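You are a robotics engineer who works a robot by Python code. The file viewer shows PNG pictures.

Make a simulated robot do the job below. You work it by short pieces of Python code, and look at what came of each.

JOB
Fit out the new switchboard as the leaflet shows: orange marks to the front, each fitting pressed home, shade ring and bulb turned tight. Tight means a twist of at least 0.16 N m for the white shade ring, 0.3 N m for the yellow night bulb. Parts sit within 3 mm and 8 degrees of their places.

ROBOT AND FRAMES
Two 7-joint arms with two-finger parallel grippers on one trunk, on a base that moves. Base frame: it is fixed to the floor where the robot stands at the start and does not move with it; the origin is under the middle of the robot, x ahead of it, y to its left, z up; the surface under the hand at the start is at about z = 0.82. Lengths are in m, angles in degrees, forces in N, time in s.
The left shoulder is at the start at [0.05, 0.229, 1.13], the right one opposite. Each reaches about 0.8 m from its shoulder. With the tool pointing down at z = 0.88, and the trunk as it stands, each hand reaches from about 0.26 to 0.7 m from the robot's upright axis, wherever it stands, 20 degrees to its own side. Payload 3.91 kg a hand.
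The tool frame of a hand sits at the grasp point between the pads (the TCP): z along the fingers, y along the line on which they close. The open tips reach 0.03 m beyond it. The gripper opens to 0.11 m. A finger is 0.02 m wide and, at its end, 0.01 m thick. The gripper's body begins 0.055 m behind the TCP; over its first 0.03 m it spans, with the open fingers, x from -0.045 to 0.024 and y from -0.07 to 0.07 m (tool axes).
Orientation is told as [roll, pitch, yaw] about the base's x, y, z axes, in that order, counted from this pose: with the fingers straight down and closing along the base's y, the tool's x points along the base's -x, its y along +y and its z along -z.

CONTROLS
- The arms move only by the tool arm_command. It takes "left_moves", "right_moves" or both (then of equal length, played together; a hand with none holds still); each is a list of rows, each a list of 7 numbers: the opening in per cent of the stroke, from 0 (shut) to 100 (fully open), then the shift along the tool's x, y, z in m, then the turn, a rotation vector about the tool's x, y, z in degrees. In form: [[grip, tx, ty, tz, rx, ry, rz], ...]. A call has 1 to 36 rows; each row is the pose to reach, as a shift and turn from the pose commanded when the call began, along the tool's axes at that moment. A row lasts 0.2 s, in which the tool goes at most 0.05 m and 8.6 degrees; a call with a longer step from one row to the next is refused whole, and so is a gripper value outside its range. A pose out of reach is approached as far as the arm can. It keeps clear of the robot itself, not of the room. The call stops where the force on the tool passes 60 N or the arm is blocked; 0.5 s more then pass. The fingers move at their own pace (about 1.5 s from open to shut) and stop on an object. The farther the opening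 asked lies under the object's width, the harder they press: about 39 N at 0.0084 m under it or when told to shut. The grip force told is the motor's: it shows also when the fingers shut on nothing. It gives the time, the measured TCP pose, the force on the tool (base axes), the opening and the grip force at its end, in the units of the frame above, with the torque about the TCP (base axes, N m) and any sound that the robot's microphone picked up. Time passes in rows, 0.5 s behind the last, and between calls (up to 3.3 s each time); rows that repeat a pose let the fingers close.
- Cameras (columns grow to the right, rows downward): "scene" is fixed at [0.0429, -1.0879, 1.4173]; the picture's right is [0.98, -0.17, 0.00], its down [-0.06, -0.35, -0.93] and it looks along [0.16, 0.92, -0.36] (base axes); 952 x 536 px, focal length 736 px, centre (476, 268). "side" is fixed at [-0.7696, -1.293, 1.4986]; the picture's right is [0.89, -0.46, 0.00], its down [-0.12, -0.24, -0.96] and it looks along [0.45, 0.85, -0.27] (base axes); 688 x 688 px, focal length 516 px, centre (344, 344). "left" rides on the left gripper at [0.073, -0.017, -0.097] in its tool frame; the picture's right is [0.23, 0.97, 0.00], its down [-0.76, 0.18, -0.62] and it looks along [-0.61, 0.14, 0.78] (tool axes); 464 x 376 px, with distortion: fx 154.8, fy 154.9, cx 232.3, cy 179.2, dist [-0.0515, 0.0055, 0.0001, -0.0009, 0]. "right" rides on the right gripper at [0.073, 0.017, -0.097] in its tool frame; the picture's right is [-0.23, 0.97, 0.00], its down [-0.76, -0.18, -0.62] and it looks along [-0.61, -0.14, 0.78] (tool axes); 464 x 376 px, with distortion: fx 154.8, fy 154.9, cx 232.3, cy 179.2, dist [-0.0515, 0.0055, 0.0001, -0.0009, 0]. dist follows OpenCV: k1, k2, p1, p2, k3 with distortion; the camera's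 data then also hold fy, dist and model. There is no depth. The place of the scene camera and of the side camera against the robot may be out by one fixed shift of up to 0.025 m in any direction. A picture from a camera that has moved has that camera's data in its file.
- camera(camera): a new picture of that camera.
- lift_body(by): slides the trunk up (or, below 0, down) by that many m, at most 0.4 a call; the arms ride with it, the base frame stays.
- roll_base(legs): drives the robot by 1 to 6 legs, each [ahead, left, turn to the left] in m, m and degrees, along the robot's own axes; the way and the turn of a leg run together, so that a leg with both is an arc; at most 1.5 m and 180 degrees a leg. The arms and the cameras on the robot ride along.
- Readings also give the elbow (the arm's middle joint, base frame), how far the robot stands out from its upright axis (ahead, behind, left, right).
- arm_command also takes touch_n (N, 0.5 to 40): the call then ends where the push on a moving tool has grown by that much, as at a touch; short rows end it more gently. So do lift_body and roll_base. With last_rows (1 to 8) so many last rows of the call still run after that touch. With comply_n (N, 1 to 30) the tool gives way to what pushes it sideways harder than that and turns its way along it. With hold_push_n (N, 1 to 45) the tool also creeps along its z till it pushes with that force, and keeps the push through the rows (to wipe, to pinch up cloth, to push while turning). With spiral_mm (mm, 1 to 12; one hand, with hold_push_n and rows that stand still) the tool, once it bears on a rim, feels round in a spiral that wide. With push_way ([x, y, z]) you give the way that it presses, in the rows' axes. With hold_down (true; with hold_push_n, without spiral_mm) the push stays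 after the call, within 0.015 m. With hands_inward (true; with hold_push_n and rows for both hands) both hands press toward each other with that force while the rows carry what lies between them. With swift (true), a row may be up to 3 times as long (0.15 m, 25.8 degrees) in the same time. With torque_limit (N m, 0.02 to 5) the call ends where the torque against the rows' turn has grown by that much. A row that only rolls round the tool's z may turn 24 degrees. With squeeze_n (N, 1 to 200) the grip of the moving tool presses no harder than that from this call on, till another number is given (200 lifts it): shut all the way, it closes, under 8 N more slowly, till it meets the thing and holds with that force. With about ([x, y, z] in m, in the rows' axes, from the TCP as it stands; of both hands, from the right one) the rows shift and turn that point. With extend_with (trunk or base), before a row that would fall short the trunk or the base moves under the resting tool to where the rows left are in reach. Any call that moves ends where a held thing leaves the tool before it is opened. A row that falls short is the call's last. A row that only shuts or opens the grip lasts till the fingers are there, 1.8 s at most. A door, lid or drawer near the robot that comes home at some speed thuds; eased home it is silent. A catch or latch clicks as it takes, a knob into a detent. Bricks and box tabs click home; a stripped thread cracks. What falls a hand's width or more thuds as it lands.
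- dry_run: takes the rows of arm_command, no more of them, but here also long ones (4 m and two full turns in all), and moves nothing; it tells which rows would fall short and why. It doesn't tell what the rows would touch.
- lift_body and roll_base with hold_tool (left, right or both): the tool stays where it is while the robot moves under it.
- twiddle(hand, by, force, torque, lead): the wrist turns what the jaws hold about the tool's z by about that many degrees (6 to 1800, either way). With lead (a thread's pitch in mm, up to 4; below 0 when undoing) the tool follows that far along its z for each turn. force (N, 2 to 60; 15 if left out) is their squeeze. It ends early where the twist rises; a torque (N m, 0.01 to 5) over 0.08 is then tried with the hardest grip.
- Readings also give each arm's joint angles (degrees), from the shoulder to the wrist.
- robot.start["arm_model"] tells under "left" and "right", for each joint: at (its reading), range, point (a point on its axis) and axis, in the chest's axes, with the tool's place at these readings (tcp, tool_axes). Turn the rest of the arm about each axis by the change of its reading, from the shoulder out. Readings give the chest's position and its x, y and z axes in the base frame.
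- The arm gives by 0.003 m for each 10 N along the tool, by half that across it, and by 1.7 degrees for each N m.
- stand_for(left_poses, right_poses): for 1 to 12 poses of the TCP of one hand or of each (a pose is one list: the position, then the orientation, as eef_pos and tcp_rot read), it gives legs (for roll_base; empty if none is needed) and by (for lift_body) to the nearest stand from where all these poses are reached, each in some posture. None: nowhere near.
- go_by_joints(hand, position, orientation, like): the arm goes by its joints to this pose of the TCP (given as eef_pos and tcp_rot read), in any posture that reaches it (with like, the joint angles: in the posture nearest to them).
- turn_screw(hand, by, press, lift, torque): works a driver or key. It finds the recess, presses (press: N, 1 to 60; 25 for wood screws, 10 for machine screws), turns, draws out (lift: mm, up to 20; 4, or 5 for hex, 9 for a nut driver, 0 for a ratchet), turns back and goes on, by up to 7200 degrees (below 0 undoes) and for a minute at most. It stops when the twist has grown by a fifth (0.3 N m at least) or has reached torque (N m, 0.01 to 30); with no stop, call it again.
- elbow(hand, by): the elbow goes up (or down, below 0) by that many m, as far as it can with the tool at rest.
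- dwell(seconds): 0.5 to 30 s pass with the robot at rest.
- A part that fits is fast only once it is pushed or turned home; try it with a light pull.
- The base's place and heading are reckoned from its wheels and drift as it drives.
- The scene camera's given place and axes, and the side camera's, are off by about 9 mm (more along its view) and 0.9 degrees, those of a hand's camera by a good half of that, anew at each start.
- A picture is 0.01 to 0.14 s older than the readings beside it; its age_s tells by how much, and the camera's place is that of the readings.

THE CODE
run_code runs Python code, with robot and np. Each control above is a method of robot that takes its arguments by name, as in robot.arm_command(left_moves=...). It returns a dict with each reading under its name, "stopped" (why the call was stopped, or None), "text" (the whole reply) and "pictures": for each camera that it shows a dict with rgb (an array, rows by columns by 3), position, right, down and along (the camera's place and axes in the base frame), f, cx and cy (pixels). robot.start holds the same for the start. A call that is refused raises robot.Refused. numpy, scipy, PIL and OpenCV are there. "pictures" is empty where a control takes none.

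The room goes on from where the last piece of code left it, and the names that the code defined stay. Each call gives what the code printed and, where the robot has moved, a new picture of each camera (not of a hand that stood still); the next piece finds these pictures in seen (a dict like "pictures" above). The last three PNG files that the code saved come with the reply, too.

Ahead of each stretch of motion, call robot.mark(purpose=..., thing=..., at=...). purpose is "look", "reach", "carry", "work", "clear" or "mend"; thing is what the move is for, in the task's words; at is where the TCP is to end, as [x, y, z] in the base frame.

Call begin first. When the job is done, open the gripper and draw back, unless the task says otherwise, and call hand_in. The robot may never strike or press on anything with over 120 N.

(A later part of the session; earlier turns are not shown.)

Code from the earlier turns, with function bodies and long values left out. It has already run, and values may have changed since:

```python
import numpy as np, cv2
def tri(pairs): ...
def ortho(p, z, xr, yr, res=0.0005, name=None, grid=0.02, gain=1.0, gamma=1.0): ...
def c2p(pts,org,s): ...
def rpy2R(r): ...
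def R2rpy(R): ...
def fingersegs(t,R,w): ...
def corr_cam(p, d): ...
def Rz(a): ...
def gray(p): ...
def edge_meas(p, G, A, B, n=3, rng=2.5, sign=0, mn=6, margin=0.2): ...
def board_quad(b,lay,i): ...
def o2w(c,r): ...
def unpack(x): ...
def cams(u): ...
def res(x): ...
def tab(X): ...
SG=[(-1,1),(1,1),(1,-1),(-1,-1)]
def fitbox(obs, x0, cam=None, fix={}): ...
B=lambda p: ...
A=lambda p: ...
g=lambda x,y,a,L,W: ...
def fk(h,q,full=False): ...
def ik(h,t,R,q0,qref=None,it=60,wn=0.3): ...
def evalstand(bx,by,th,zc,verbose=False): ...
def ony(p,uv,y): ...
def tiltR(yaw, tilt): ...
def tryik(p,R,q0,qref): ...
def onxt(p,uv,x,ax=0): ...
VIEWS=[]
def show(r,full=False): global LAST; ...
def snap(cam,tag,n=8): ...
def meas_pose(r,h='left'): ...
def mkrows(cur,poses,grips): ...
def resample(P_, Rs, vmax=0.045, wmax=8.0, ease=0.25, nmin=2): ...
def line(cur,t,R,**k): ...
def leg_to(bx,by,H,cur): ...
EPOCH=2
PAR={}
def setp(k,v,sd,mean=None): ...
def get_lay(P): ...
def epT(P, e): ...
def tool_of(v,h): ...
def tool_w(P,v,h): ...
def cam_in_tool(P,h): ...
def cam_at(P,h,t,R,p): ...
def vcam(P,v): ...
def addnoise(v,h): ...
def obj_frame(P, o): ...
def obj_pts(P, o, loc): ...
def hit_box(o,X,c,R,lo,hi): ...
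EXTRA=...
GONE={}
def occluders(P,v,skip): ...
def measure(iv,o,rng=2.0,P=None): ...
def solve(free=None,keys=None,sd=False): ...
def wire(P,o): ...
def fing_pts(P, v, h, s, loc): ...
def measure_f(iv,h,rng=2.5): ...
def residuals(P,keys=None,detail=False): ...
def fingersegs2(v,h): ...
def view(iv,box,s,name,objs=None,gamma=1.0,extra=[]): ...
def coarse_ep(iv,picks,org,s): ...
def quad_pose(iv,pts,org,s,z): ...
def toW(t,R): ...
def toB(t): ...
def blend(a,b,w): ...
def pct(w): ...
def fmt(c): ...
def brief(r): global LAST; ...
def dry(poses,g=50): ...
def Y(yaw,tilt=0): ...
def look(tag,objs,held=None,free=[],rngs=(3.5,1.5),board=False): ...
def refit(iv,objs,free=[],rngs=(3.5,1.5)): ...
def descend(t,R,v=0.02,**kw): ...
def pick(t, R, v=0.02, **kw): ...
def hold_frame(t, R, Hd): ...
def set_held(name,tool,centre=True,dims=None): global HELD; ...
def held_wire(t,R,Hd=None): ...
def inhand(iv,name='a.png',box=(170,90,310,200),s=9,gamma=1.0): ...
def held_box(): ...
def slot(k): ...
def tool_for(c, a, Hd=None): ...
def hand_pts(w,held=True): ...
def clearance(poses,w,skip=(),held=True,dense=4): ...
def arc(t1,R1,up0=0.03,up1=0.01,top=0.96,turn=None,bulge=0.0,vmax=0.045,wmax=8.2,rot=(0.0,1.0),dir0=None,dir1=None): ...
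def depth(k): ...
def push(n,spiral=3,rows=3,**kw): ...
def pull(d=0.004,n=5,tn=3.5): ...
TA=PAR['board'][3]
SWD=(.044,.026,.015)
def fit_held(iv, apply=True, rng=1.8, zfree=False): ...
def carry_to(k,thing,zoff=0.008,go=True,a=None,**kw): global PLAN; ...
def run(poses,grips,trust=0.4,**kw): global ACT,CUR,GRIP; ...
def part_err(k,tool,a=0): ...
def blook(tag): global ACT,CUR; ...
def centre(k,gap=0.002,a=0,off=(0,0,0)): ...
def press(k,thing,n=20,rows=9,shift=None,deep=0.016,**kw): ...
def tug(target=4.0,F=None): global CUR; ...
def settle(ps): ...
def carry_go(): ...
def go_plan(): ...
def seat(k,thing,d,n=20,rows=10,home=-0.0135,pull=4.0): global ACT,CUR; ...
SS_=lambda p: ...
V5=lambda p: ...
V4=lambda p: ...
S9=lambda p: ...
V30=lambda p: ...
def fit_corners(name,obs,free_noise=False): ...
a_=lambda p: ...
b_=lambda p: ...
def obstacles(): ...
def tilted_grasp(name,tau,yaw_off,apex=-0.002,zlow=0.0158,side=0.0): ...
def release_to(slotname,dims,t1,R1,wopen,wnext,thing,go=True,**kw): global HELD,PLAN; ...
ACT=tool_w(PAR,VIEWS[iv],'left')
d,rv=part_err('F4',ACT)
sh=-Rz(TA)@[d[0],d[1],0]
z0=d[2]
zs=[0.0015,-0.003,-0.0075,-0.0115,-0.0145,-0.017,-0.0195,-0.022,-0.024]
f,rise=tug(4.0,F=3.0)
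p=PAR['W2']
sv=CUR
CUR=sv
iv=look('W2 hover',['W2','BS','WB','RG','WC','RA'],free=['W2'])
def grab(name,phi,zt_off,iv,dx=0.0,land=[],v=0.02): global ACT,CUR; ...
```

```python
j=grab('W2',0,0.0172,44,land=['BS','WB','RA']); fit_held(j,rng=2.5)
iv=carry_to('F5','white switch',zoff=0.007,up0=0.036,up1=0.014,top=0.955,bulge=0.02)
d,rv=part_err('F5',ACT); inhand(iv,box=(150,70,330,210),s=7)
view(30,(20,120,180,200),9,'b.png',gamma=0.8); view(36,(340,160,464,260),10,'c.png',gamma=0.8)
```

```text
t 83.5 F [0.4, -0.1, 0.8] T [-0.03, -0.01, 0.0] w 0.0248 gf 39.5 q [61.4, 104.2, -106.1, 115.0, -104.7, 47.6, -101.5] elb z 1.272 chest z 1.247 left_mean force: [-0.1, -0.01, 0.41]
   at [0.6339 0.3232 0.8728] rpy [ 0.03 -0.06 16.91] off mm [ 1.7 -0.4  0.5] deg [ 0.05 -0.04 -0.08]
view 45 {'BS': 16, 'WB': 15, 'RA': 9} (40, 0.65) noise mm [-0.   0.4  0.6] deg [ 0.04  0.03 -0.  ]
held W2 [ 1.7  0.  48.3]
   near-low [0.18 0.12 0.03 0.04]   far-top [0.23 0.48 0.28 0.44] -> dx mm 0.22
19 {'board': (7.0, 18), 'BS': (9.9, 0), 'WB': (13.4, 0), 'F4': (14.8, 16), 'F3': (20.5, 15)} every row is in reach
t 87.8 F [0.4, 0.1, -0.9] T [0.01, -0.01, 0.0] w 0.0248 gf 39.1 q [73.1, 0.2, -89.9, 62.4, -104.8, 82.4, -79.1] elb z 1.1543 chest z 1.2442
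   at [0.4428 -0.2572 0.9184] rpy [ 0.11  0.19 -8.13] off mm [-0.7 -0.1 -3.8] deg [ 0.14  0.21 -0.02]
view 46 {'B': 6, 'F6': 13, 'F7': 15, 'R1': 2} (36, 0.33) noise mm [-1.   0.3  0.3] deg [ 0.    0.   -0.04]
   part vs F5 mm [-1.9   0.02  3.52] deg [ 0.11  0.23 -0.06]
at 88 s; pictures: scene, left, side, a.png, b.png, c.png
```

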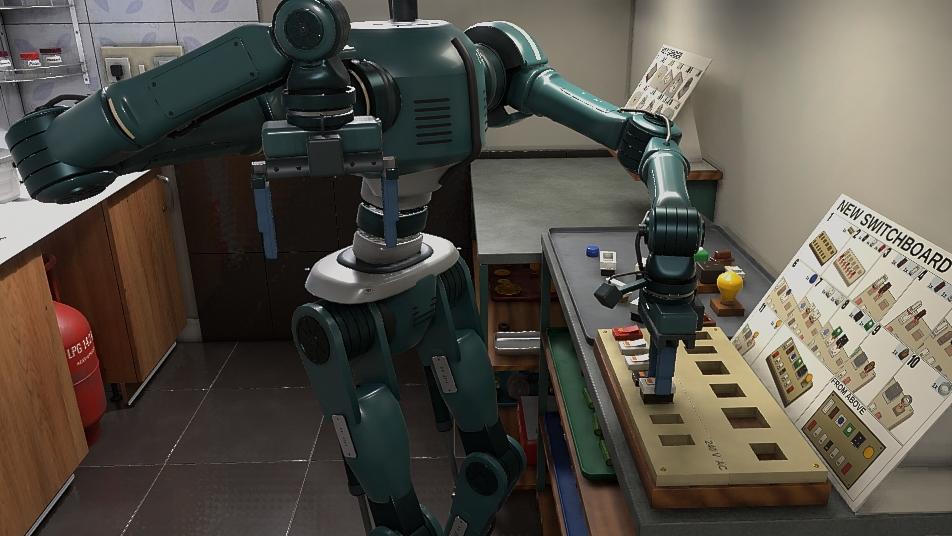

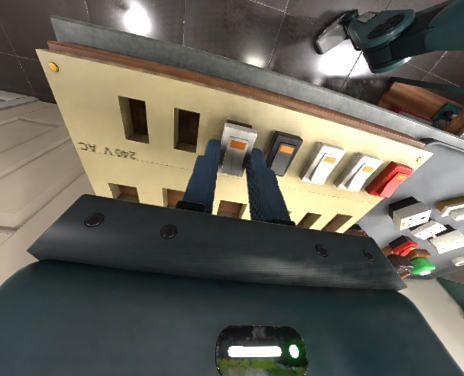

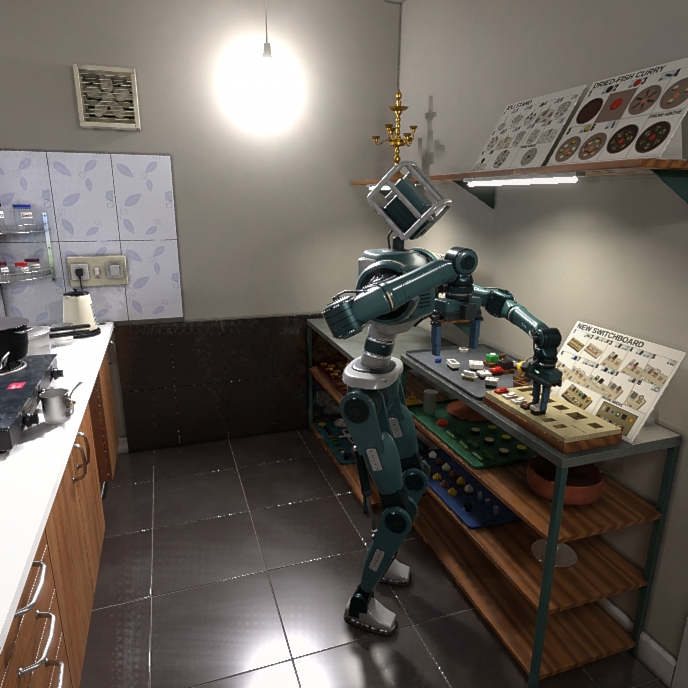

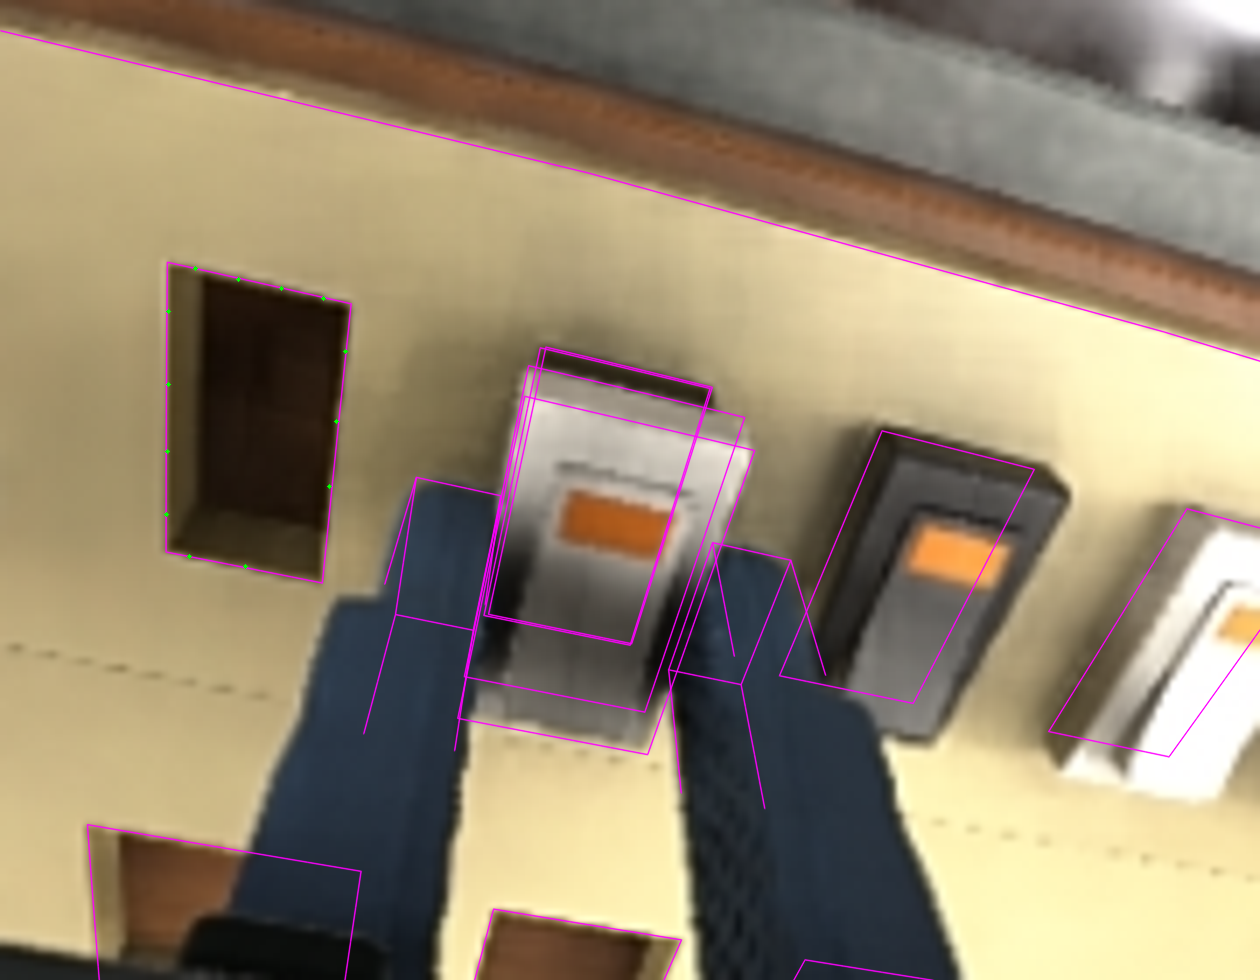

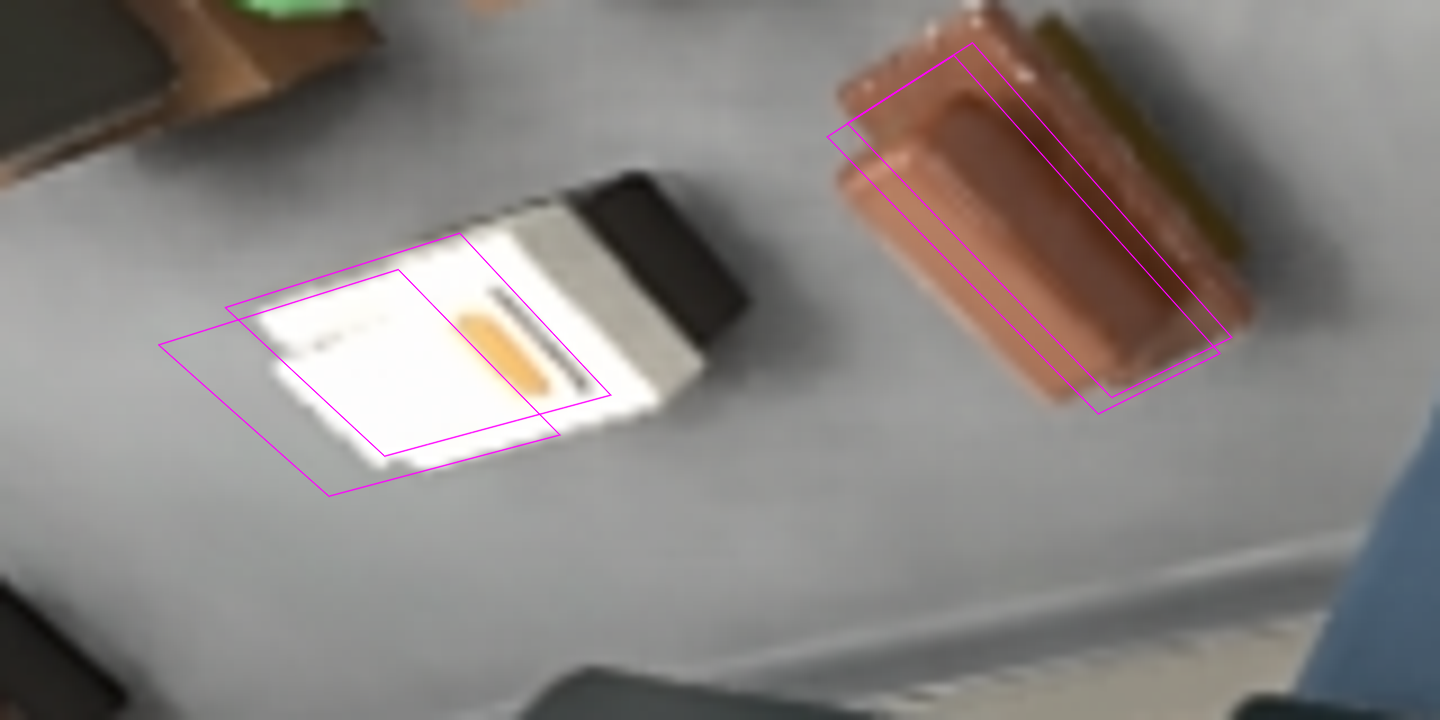

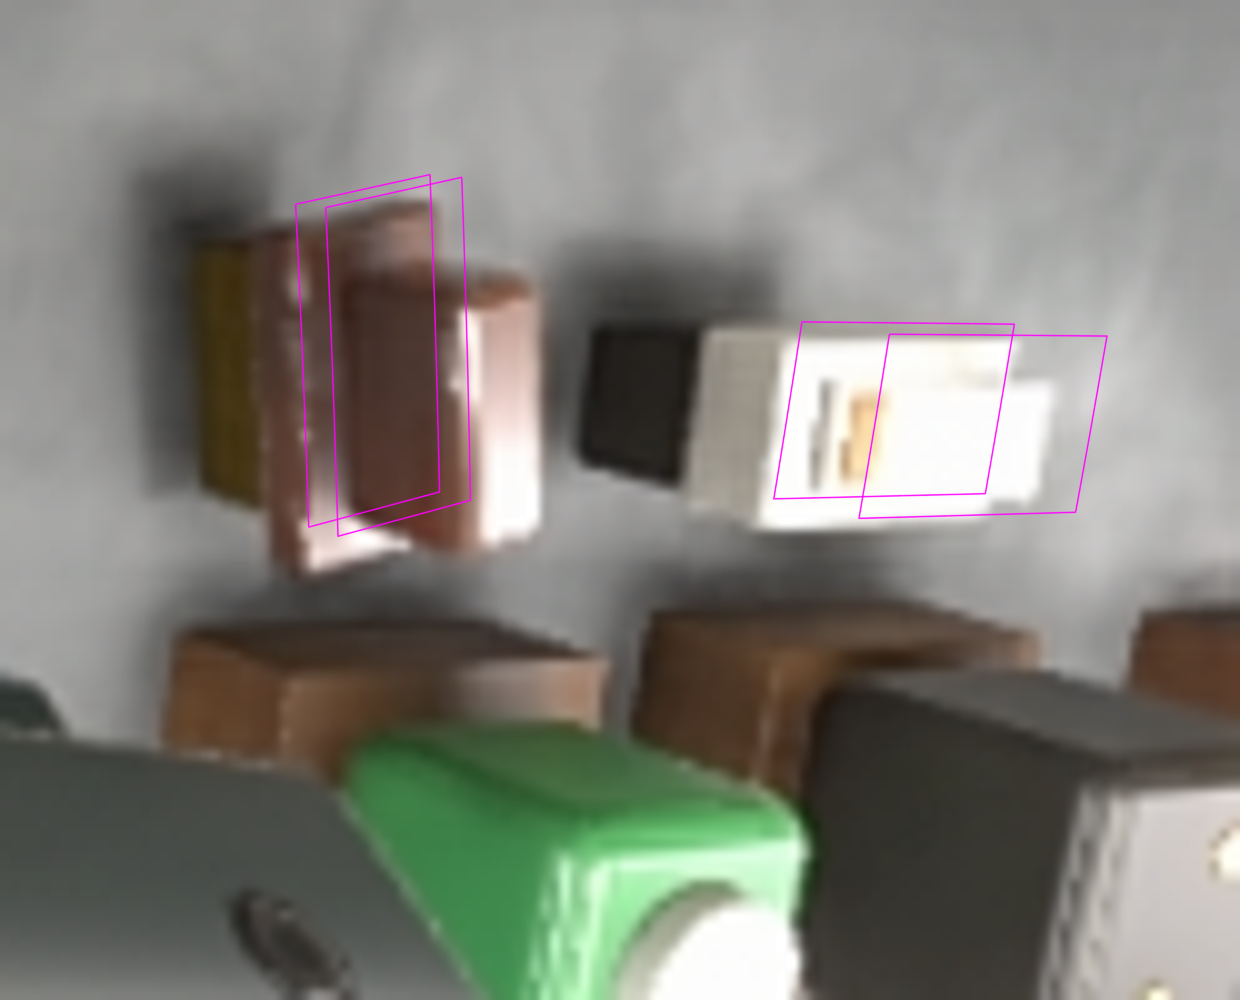

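```python
def nudge(k,d,gap=0.0025,a=0):
    # take out the sideways miss; the arm tends to add about 0.7 mm of its own
    m=-np.array([d[0],d[1],0]); n=np.linalg.norm(m)
    if n<0.0011: return d
    m*=(n-0.0006)/n; run([(CUR[0]+Rz(TA)@m+[0,0,min(0,gap-d[2])],CUR[1])]*2,0,trust=0.1); blook(k+' low'); return part_err(k,ACT,a)[0]
d=nudge('F5',d,0.003)
f=seat('F5','white switch',d)
a_=lambda p:c2p(p,(20,120),9); b_=lambda p:c2p(p,(340,160),10)
fit_corners('W3',[(30,(-.022,-.013,.024),a_((508,228))),(30,(-.022,.013,.024),a_((660,405))),(30,(.022,-.013,.024),a_((253,315))),(30,(-.022,.013,.014),a_((705,362))),
  (36,(-.022,.013,.024),b_((784,340))),(36,(-.022,-.013,.024),b_((757,531))),(36,(.022,.013,.024),b_((1018,338)))])
view(13,(100,0,200,60),10,'b.png')
```

```text
t 88.3 F [0.4, 0.1, 0.0] T [0.0, 0.0, 0.0] w 0.0248 gf 38.6 q [73.1, 0.2, -89.9, 62.4, -104.9, 82.4, -79.0] elb z 1.1543 chest z 1.2442
   at [0.4425 -0.2572 0.9184] rpy [ 0.11  0.19 -8.13] off mm [-0.6 -0.1  0.3] deg [ 0.12  0.18 -0.02]
view 47 {'B': 6, 'F6': 13, 'F7': 15, 'R1': 2} (36, 0.25) noise mm [-1.   0.4  0.4] deg [-0.   -0.   -0.04]
   part vs F5 mm [-2.2   0.05  3.64] deg [ 0.11  0.22 -0.06]
t 90.5 F [-0.9, 5.6, 21.1] T [0.24, 0.06, -0.02] w 0.0248 gf 38.9 q [71.7, -0.6, -90.8, 59.9, -105.7, 80.5, -80.3] elb z 1.1482 chest z 1.2436 left_mean force: [-0.68, 4.01, 13.57] heard: snap
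   at [0.4451 -0.2568 0.9026] rpy [ 0.11 -0.15 -8.12] off mm [  1.4   0.4 -16.2] deg [ 0.05 -0.19 -0.  ]
view 48 {'B': 4, 'F6': 12, 'F7': 16} (32, 0.27) noise mm [-1.6  0.  -0.7] deg [-0.03  0.02 -0.02]
   part vs F5 mm [  0.02   0.35 -13.23] deg [ 0.07 -0.1  -0.03]
t 91.2 F [-2.8, 0.5, -1.9] T [-0.05, 0.0, 0.03] w 0.0248 gf 38.8 q [71.8, -0.2, -90.9, 60.8, -105.7, 80.6, -79.8] elb z 1.1481 chest z 1.2441
   at [0.4451 -0.2568 0.9026] rpy [ 0.1  -0.08 -8.12] off mm [ 1.6  0.  -1. ] deg [ 0.05 -0.09  0.  ]
   pull -1.9 N (mean None), rose 0.0 mm
W3 [  0.802    0.209  -97.3272] [0.7645 0.3201] [-0.7 -0.   0.4 -0.3 -0.2 -0.4  1.  -0.1  0.6 -0.1  0.4 -0.2 -0.1 -0.1]
at 91 s; pictures: scene, left, side, a.png, b.png
```

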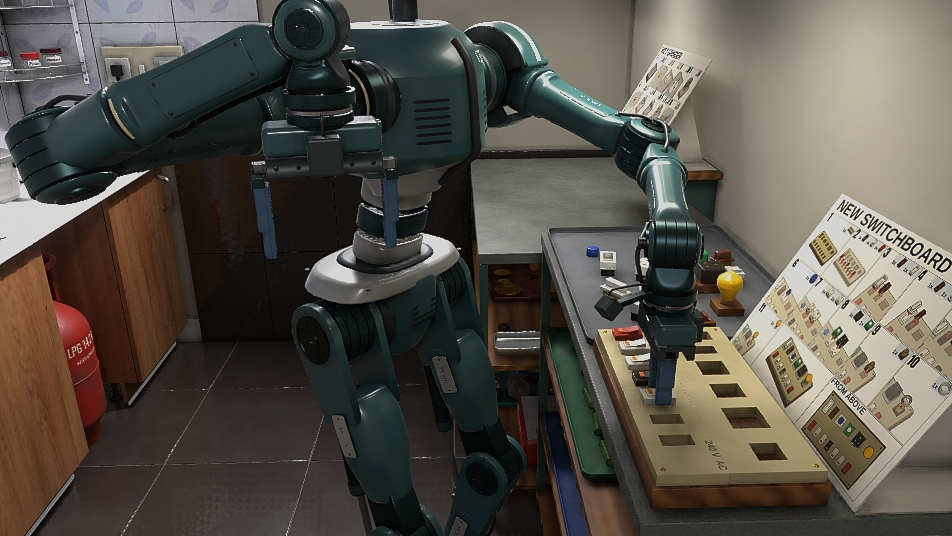

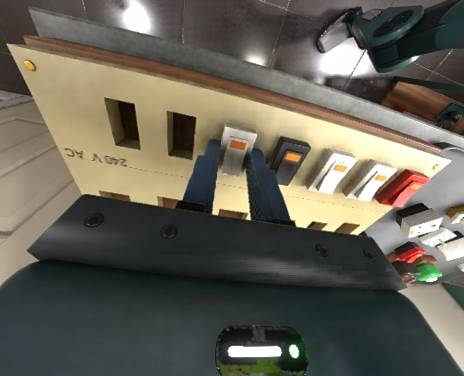

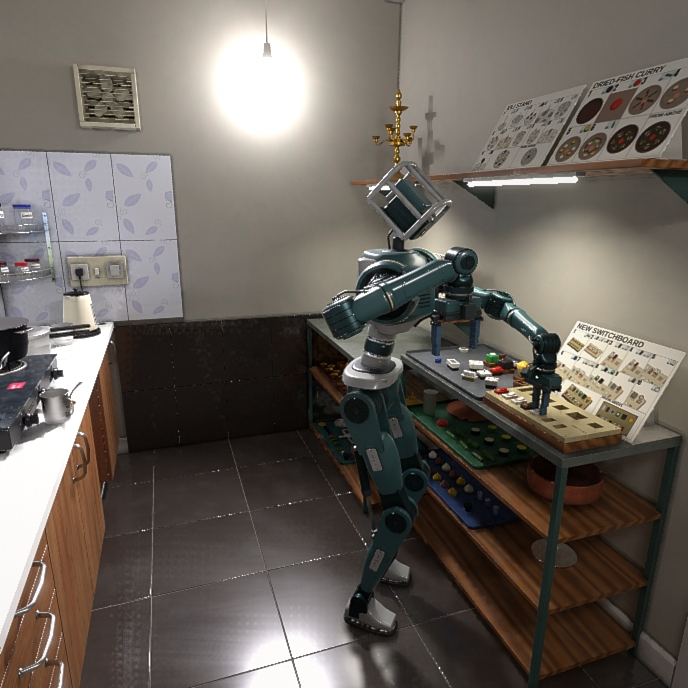

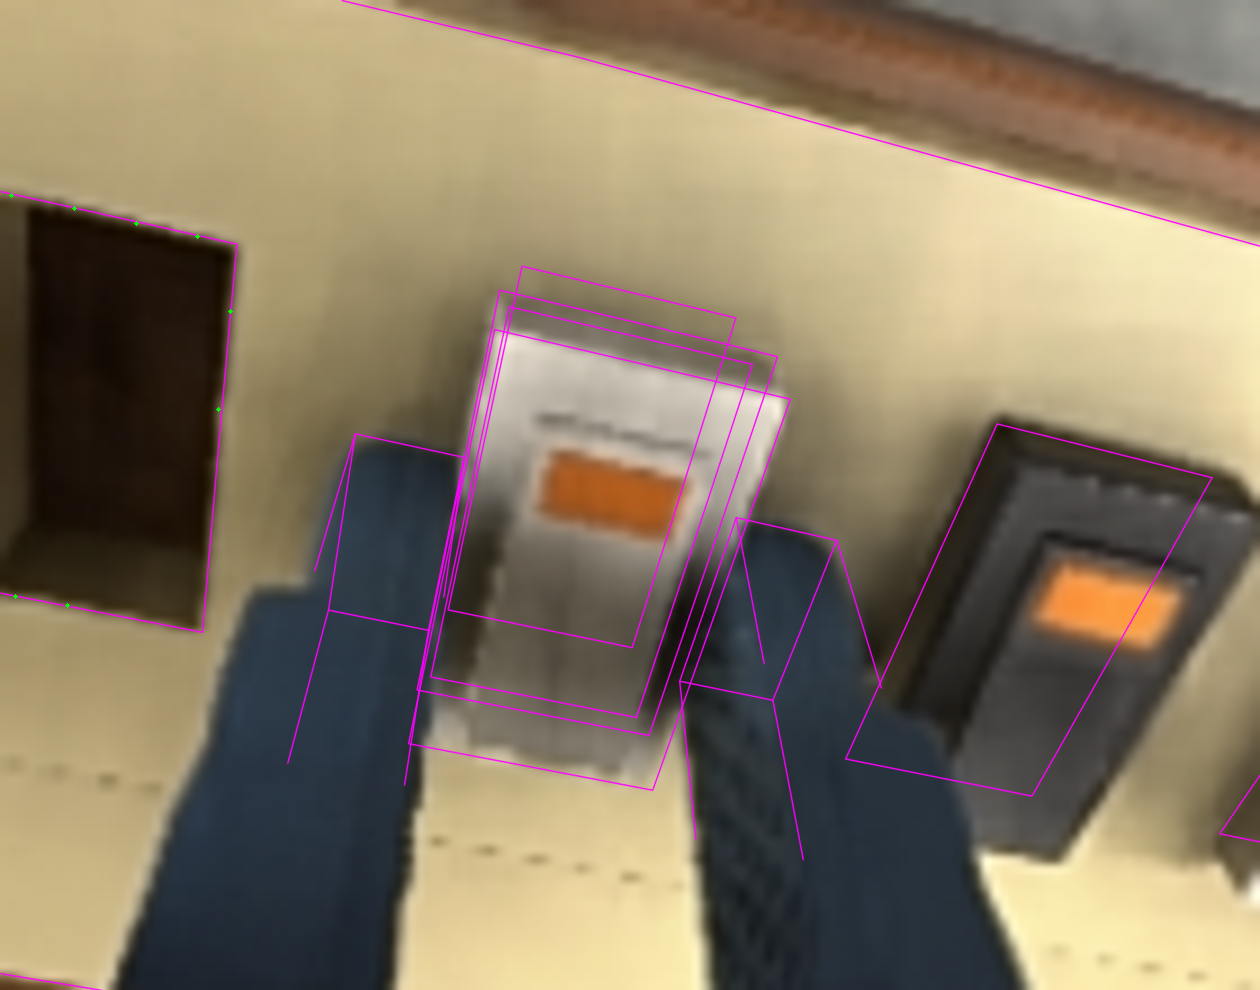

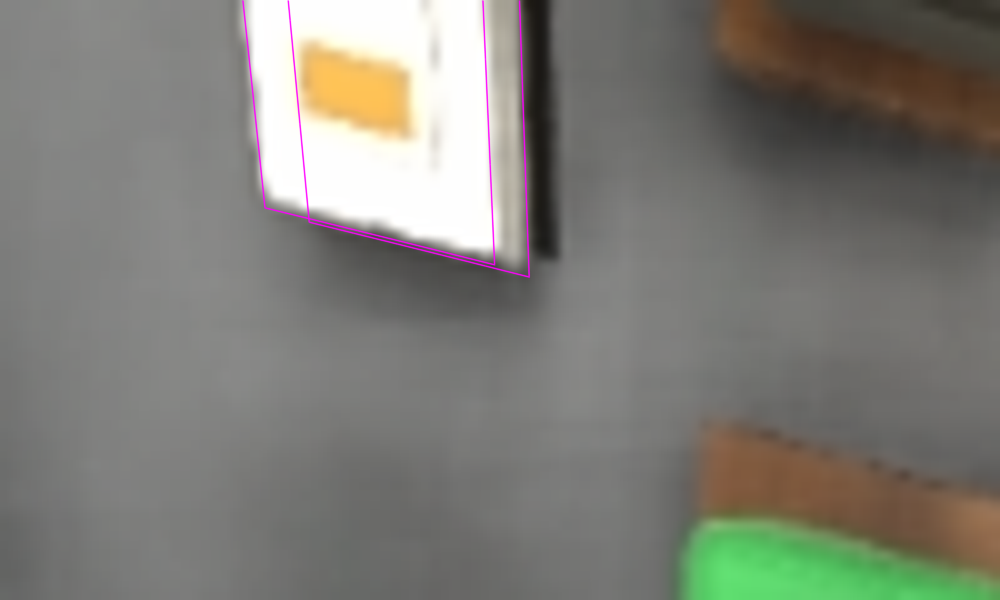

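```python
def T3(*obs):
    X,e=tri([(vcam(PAR,VIEWS[iv]),c2p(uv,org,s)) for iv,org,s,uv in obs]); print(np.round(X,4),np.round(np.concatenate(e),1)); return X
v16=lambda uv:(16,(80,20),4.5,uv); v13=lambda uv:(13,(60,0),4.5,uv); v10=lambda uv:(10,(60,0),4.5,uv); sA=lambda uv:(0,(655,210),14,uv); v44=lambda uv:(44,(40,20),4.2,uv); sB=lambda uv:(0,(560,215),11,uv)
print('green block'); T3(v16((878,433)),v13((670,448)),sA((325,690))); T3(v16((1037,130)),v13((702,243)),sA((420,828)))
print('green disc'); T3(v16((845,245)),v13((555,335)),sA((592,537)))
print('black screws'); T3(v44((82,589)),sA((737,790))); T3(v44((169,629)),sA((692,738))); T3(v44((121,660)),sA((863,762)))
print('knob'); T3(v44((1243,447)),v16((1183,840)),v13((1022,745)))
print('ring'); T3(v13((553,843)),v10((474,826)),sA((162,305)))
ortho(vcam(PAR,VIEWS[0]),0.84,(0.6,0.86),(-0.04,0.34),0.0003,'a.png',gamma=0.8)
ortho(vcam(PAR,VIEWS[44]),0.84,(0.56,0.80),(0.06,0.44),0.0003,'b.png',gamma=0.8)
ortho(vcam(PAR,VIEWS[5]),0.85,(0.6,0.86),(-0.06,0.32),0.0003,'c.png',gamma=0.8)
```

```text
green block
[0.7246 0.3074 0.8401] [ 0.5 -0.2 -0.7 -0.  -0.4  0.1]
[0.716  0.2523 0.8392] [ 1.   0.  -0.5  0.3  0.1  0.2]
green disc
[0.7501 0.2754 0.8744] [ 0.7 -0.2 -0.4  0.3 -0.   0.1]
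black screws
[0.7264 0.179  0.8733] [ 0.2 -0.3  0.1 -0.1]
[0.7288 0.198  0.8736] [ 0.1 -0.1  0.  -0.1]
[0.7482 0.1852 0.8731] [-0.   0.1 -0.   0. ]
knob
[0.5693 0.4106 0.8374] [-0.7  0.3 -0.3 -0.1  0.5  0.2]
ring
[0.7787 0.4909 0.8376] [ 0.2  0.3  0.  -0.2  0.3  0.1]
at 91 s; pictures: a.png, b.png, c.png
```

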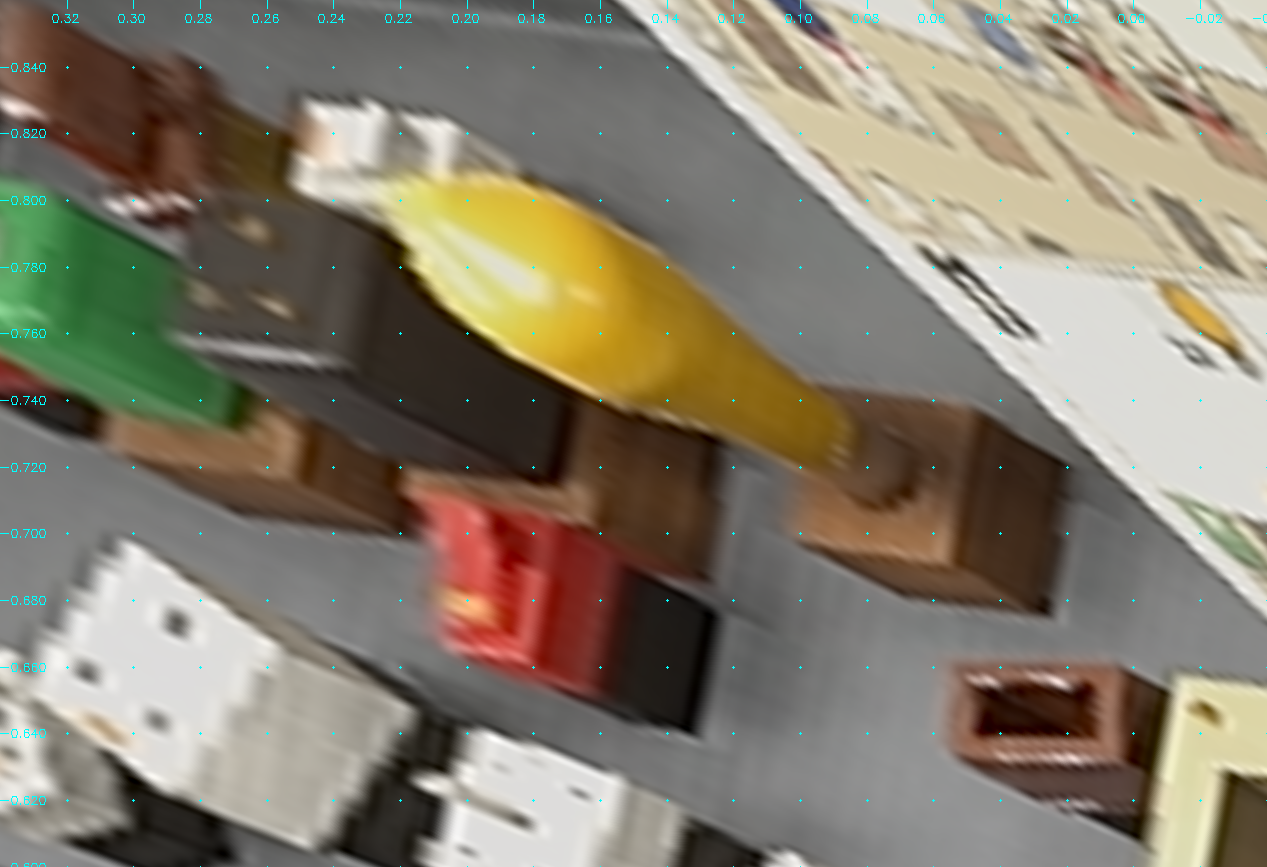

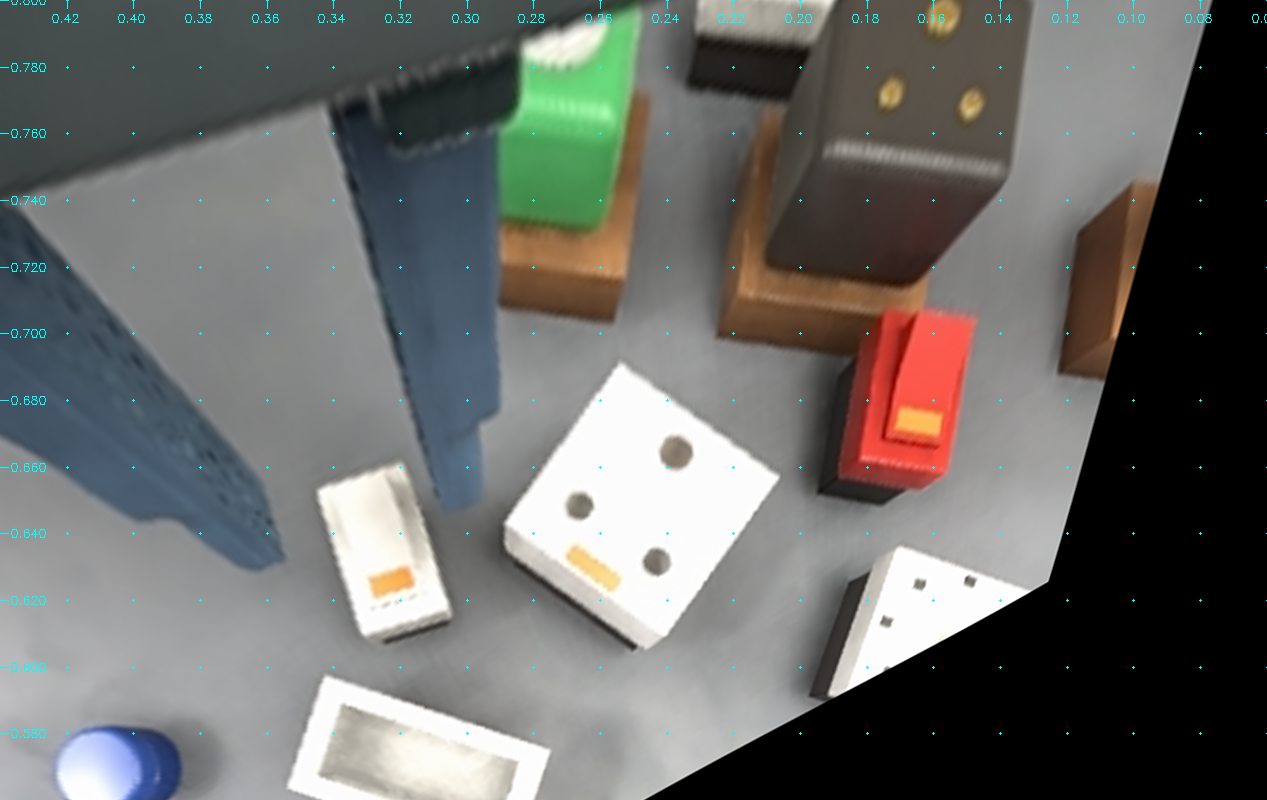

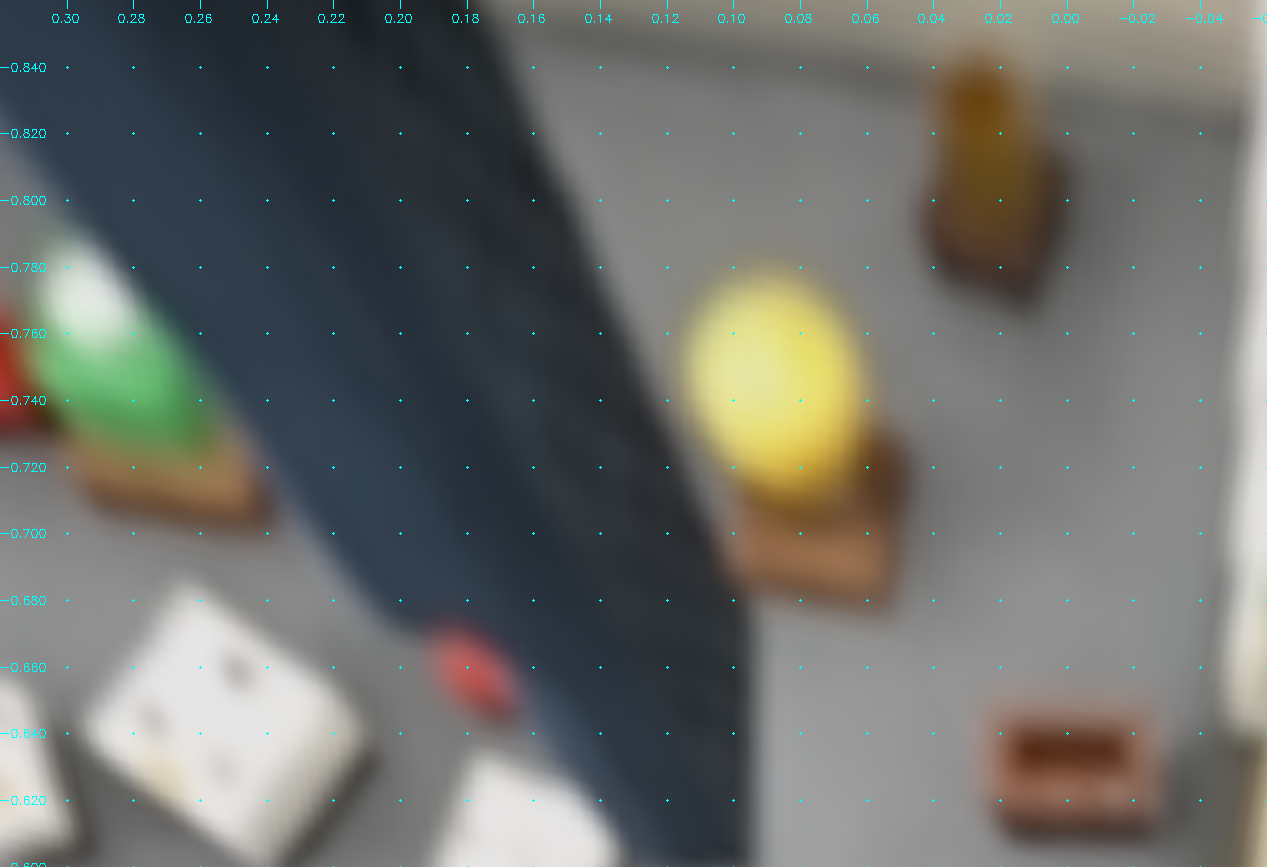

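```python
for k,v in dict(GP=(.749,.2757,TA),BP=(.7365,.187,TA),BU=(.716,.077,TA),LH=(.795,.02,-15),KN=(.569,.4105,0),RI=(.7787,.491,0),BB=(.627,0.0,90),BC=(.819,.2915,3)).items(): setp(k,v,[.004,.004,6])
EXTRA.update(GP=(.044,.042,.05),BP=(.048,.048,.049),BU=(.047,.047,.085),LH=(.04,.04,.062),KN=(.022,.022,.015),RI=(.036,.036,.013))
p=PAR['W3']; hv=np.array([p[0],p[1],0.912])
release_to('F5',SWD,hv,Y(p[2]+180),.034,.036,'white switch',go=False,up0=0.022,up1=0.015,top=0.975,rot=(0.05,0.9),bulge=-0.06)
sv=CUR; CUR=(hv,Y(p[2]+180)); print(clearance([(CUR[0]-[0,0,.04],CUR[1])],.036)); CUR=sv
print(clearance(PLAN[0][1:],.036,skip=('F5','F4','board')))
```

```text
18 {'F5': (3.7, 0), 'F4': (5.7, 0), 'board': (9.8, 0), 'BP': (11.9, 17), 'wall': (28.2, 17)} every row is in reach
{'BP': (4.9, 0), 'W3': (5.1, 0), 'wall': (28.2, 0), 'GP': (28.8, 0), 'rimB': (44.8, 0)}
{'BP': (11.9, 17), 'wall': (28.2, 17), 'W3': (28.8, 17), 'BU': (30.6, 12), 'GP': (30.7, 17)}
at 91 s; pictures: scene, side
```

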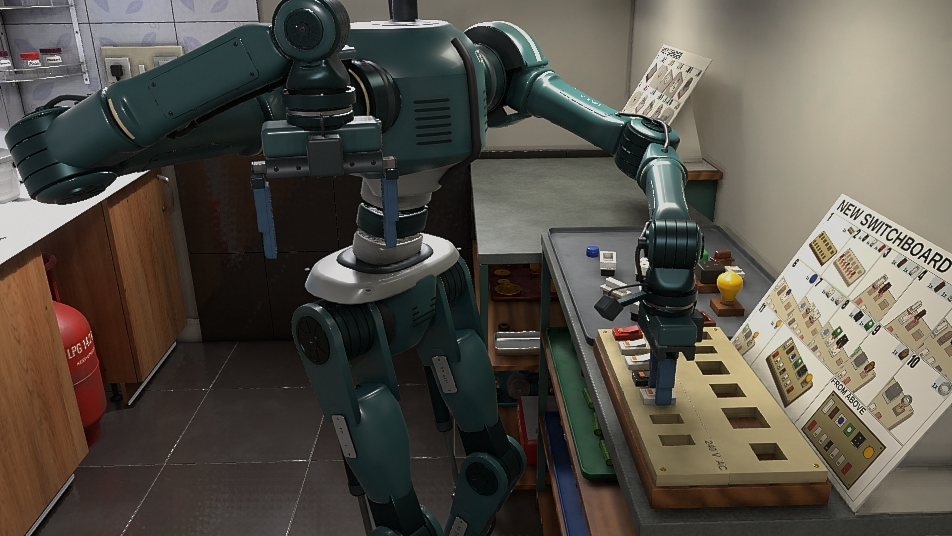

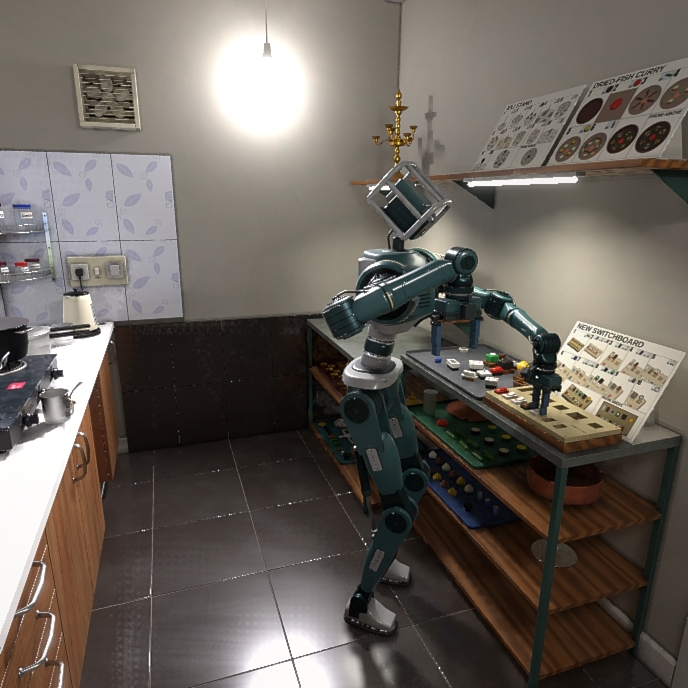

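```python
go_plan()
iv=look('W3 hover',['W3','BS','WB','RA'],free=['W3'])
def boxwire(k,z0=0):
    e=EXTRA[k]; s=np.array(SG+SG[:1],float); c=np.array([*PAR[k][:2],PAR['zt'][0]])
    return [c+np.c_[s[:,0]*e[0]/2,s[:,1]*e[1]/2,np.full(5,e[2])]@Rz(PAR[k][2]).T]
view(iv,(130,0,464,240),4.4,'a.png',extra=boxwire('BP')+boxwire('GP'))
```

```text
t 95.8 F [-0.7, 1.4, -0.2] T [-0.02, 0.0, 0.01] w 0.0348 gf 0.0 q [64.4, 76.9, -84.9, 78.4, -91.7, 69.3, -49.7] elb z 1.2089 chest z 1.2448
   at [0.8038 0.2089 0.9116] rpy [-6.000e-02  1.700e-01  8.271e+01] off mm [ 1.8 -0.1 -0.4] deg [-0.18 -0.04  0.03]
view 49 {'W3': 15, 'BS': 16, 'WB': 8, 'RA': 13} (52, 0.39) noise mm [ 0.5  0.2 -0.6] deg [ 0.04 -0.01  0.04] ('W3', [0.8014, 0.2085, -97.2182])
at 96 s; pictures: scene, left, side, a.png
```

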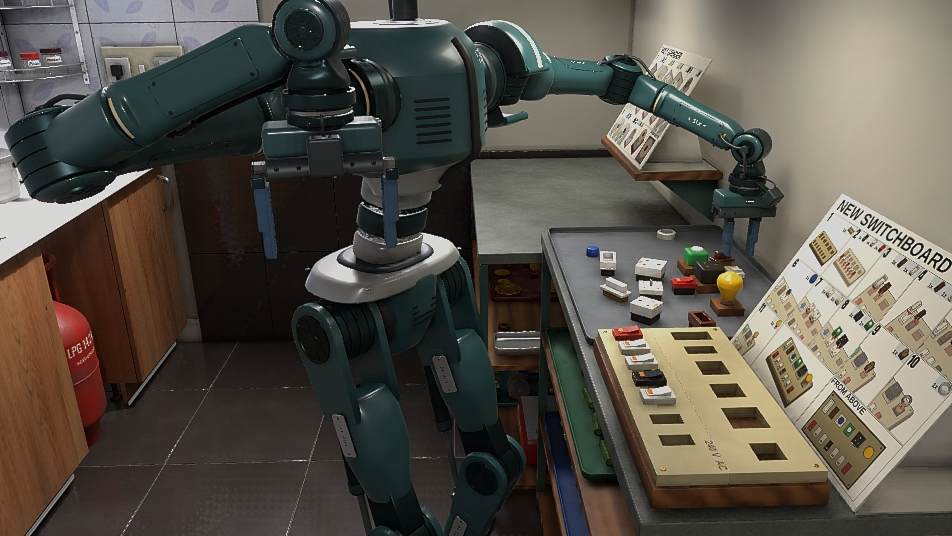

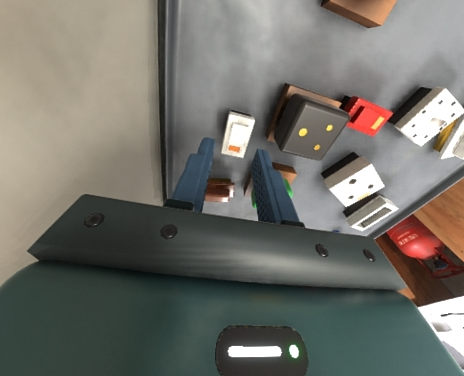

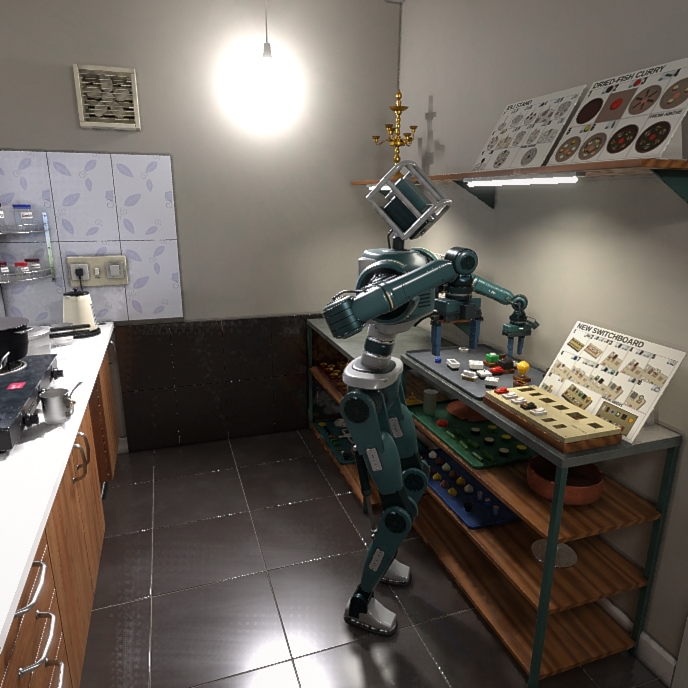

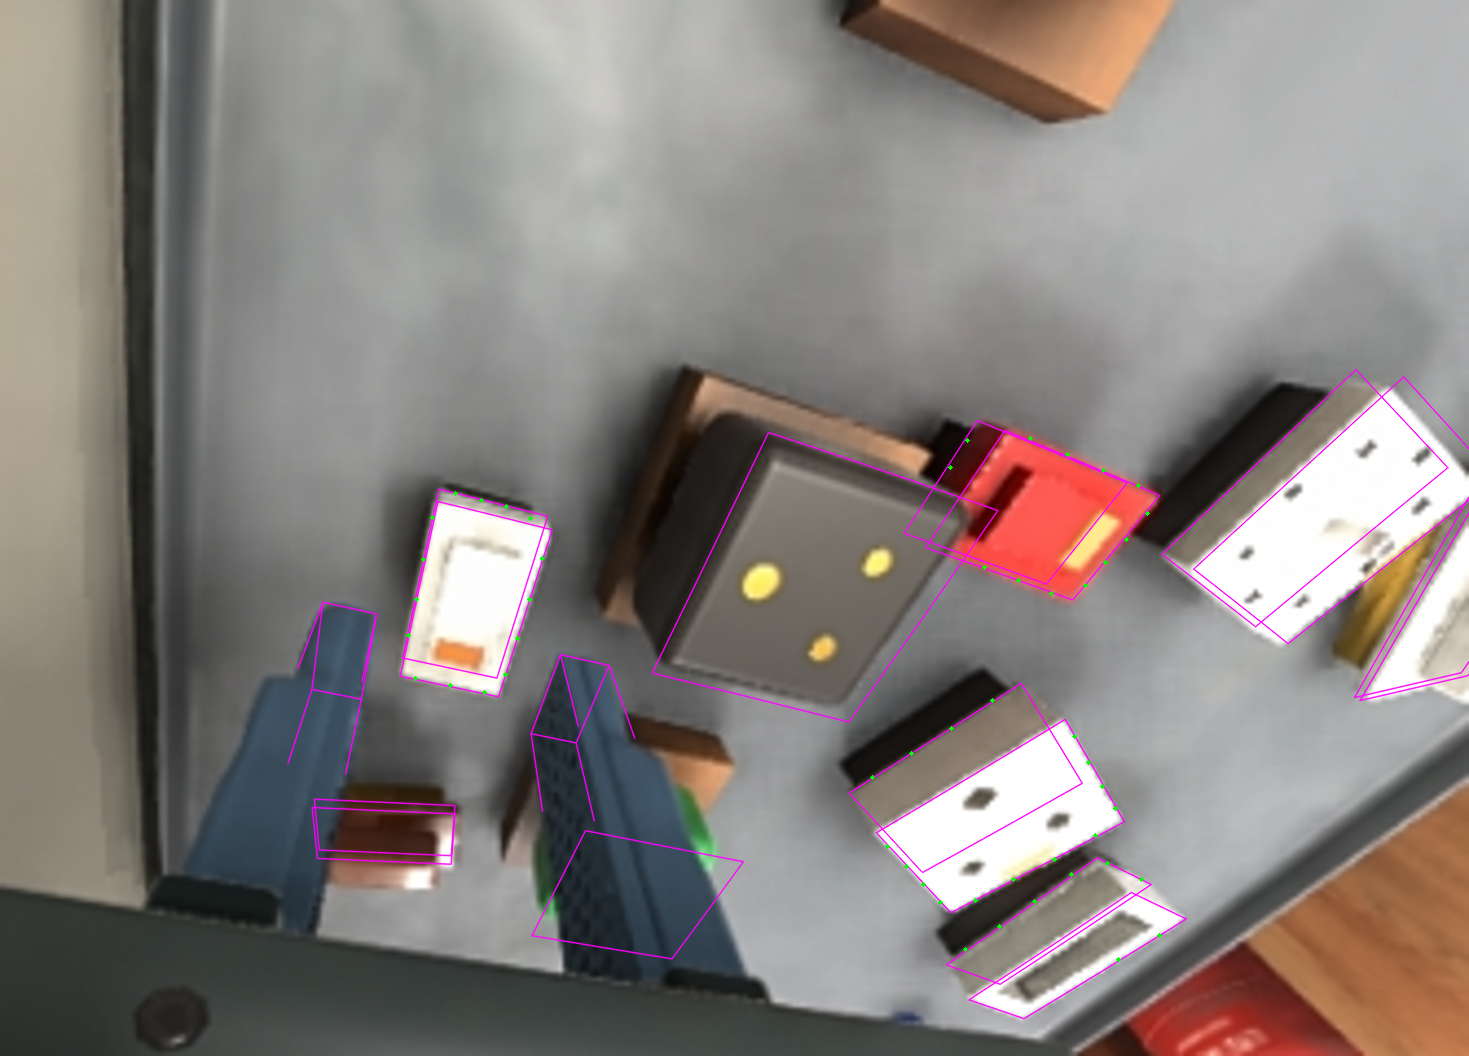

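```python
j=grab('W3',180,0.0175,49,land=['BS','RA']); fit_held(j,rng=2.5); inhand(j)
def base_true():
    x,y,h=LAST['robot x, y, heading']; Re,te=epT(PAR,EPOCH); return Re@[x,y,0]+te,h+PAR['ep%d'%EPOCH][2]
B0,H0=base_true(); print(tab(B0),H0-TA)
B1=Rz(TA)@[tab(B0)[0]-0.004,0.052,0]; H1=TA-48
sh1=B1+Rz(H1)@[.05,.229,0]; print('shoulder',tab(sh1))
for k,v in dict(R6=slot('R6')[0],F7=slot('F7')[0],RI=[*PAR['RI'][:2],0],WC=[*PAR['WC'][:2],0],SS=[*PAR['SS'][:2],0],BC=[*PAR['BC'][:2],0],LH=[*PAR['LH'][:2],0],KN=[*PAR['KN'][:2],0]).items(): print(k,round(np.linalg.norm((np.array(v)-sh1)[:2]),3),end=' ')
after=np.array([0.49,-0.19,0]); I_=B0+Rz(H0-H1)@(after-B1)+[0,0,0.985]; print(I_)
ps,fr=arc(I_,Y(172-(H1-H0)-18),up0=0.05,up1=0.0,top=0.99,bulge=-0.06); print(len(ps),clearance(ps,.025),dry(ps,0))
dth=H1-H0; v=Rz(-(H0+dth/2))@(B1-B0)/np.sinc(np.radians(dth)/2/np.pi); LEG=[float(v[0]),float(v[1]),float(dth)]; print(LEG)
```

```text
t 97.6 F [-0.7, 0.0, -1.1] T [0.0, -0.02, 0.01] w 0.025 gf 39.1 q [60.5, 74.3, -86.0, 75.5, -91.6, 64.2, -50.0] elb z 1.1925 chest z 1.2448 left_mean force: [-0.37, -0.22, 0.39]
   at [0.8016 0.2095 0.8754] rpy [-2.000e-02  1.600e-01  8.271e+01] off mm [0.2 1.  2.8] deg [-0.16  0.   -0.08]
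view 50 {'BS': 11, 'RA': 12} (23, 0.67) noise mm [-0.  -0.6 -0.9] deg [ 0.03 -0.02  0.06]
held W3 [ 0.4  0.  49.4]
   near-low [ 0.04  0.01 -0.02  0.13]   far-top [0.66 0.54 0.5  0.42] -> dx mm 0.27
[0.11015773 0.15034211 0.        ] -37.55513099615722
shoulder [0.30979442 0.16807367 0.        ]
R6 0.551 F7 0.483 RI 0.58 WC 0.214 SS 0.233 BC 0.517 LH 0.476 KN 0.374 [ 0.54264304 -0.0210045   0.985     ]
15 {'BP': (9.9, 0), 'GP': (28.6, 2), 'wall': (28.6, 0), 'BC': (48.1, 0), 'rimB': (51.6, 0)} every row is in reach
[0.0639419497306543, -0.07500312592669521, -10.444869003842783]
at 98 s; pictures: scene, left, side, a.png
```

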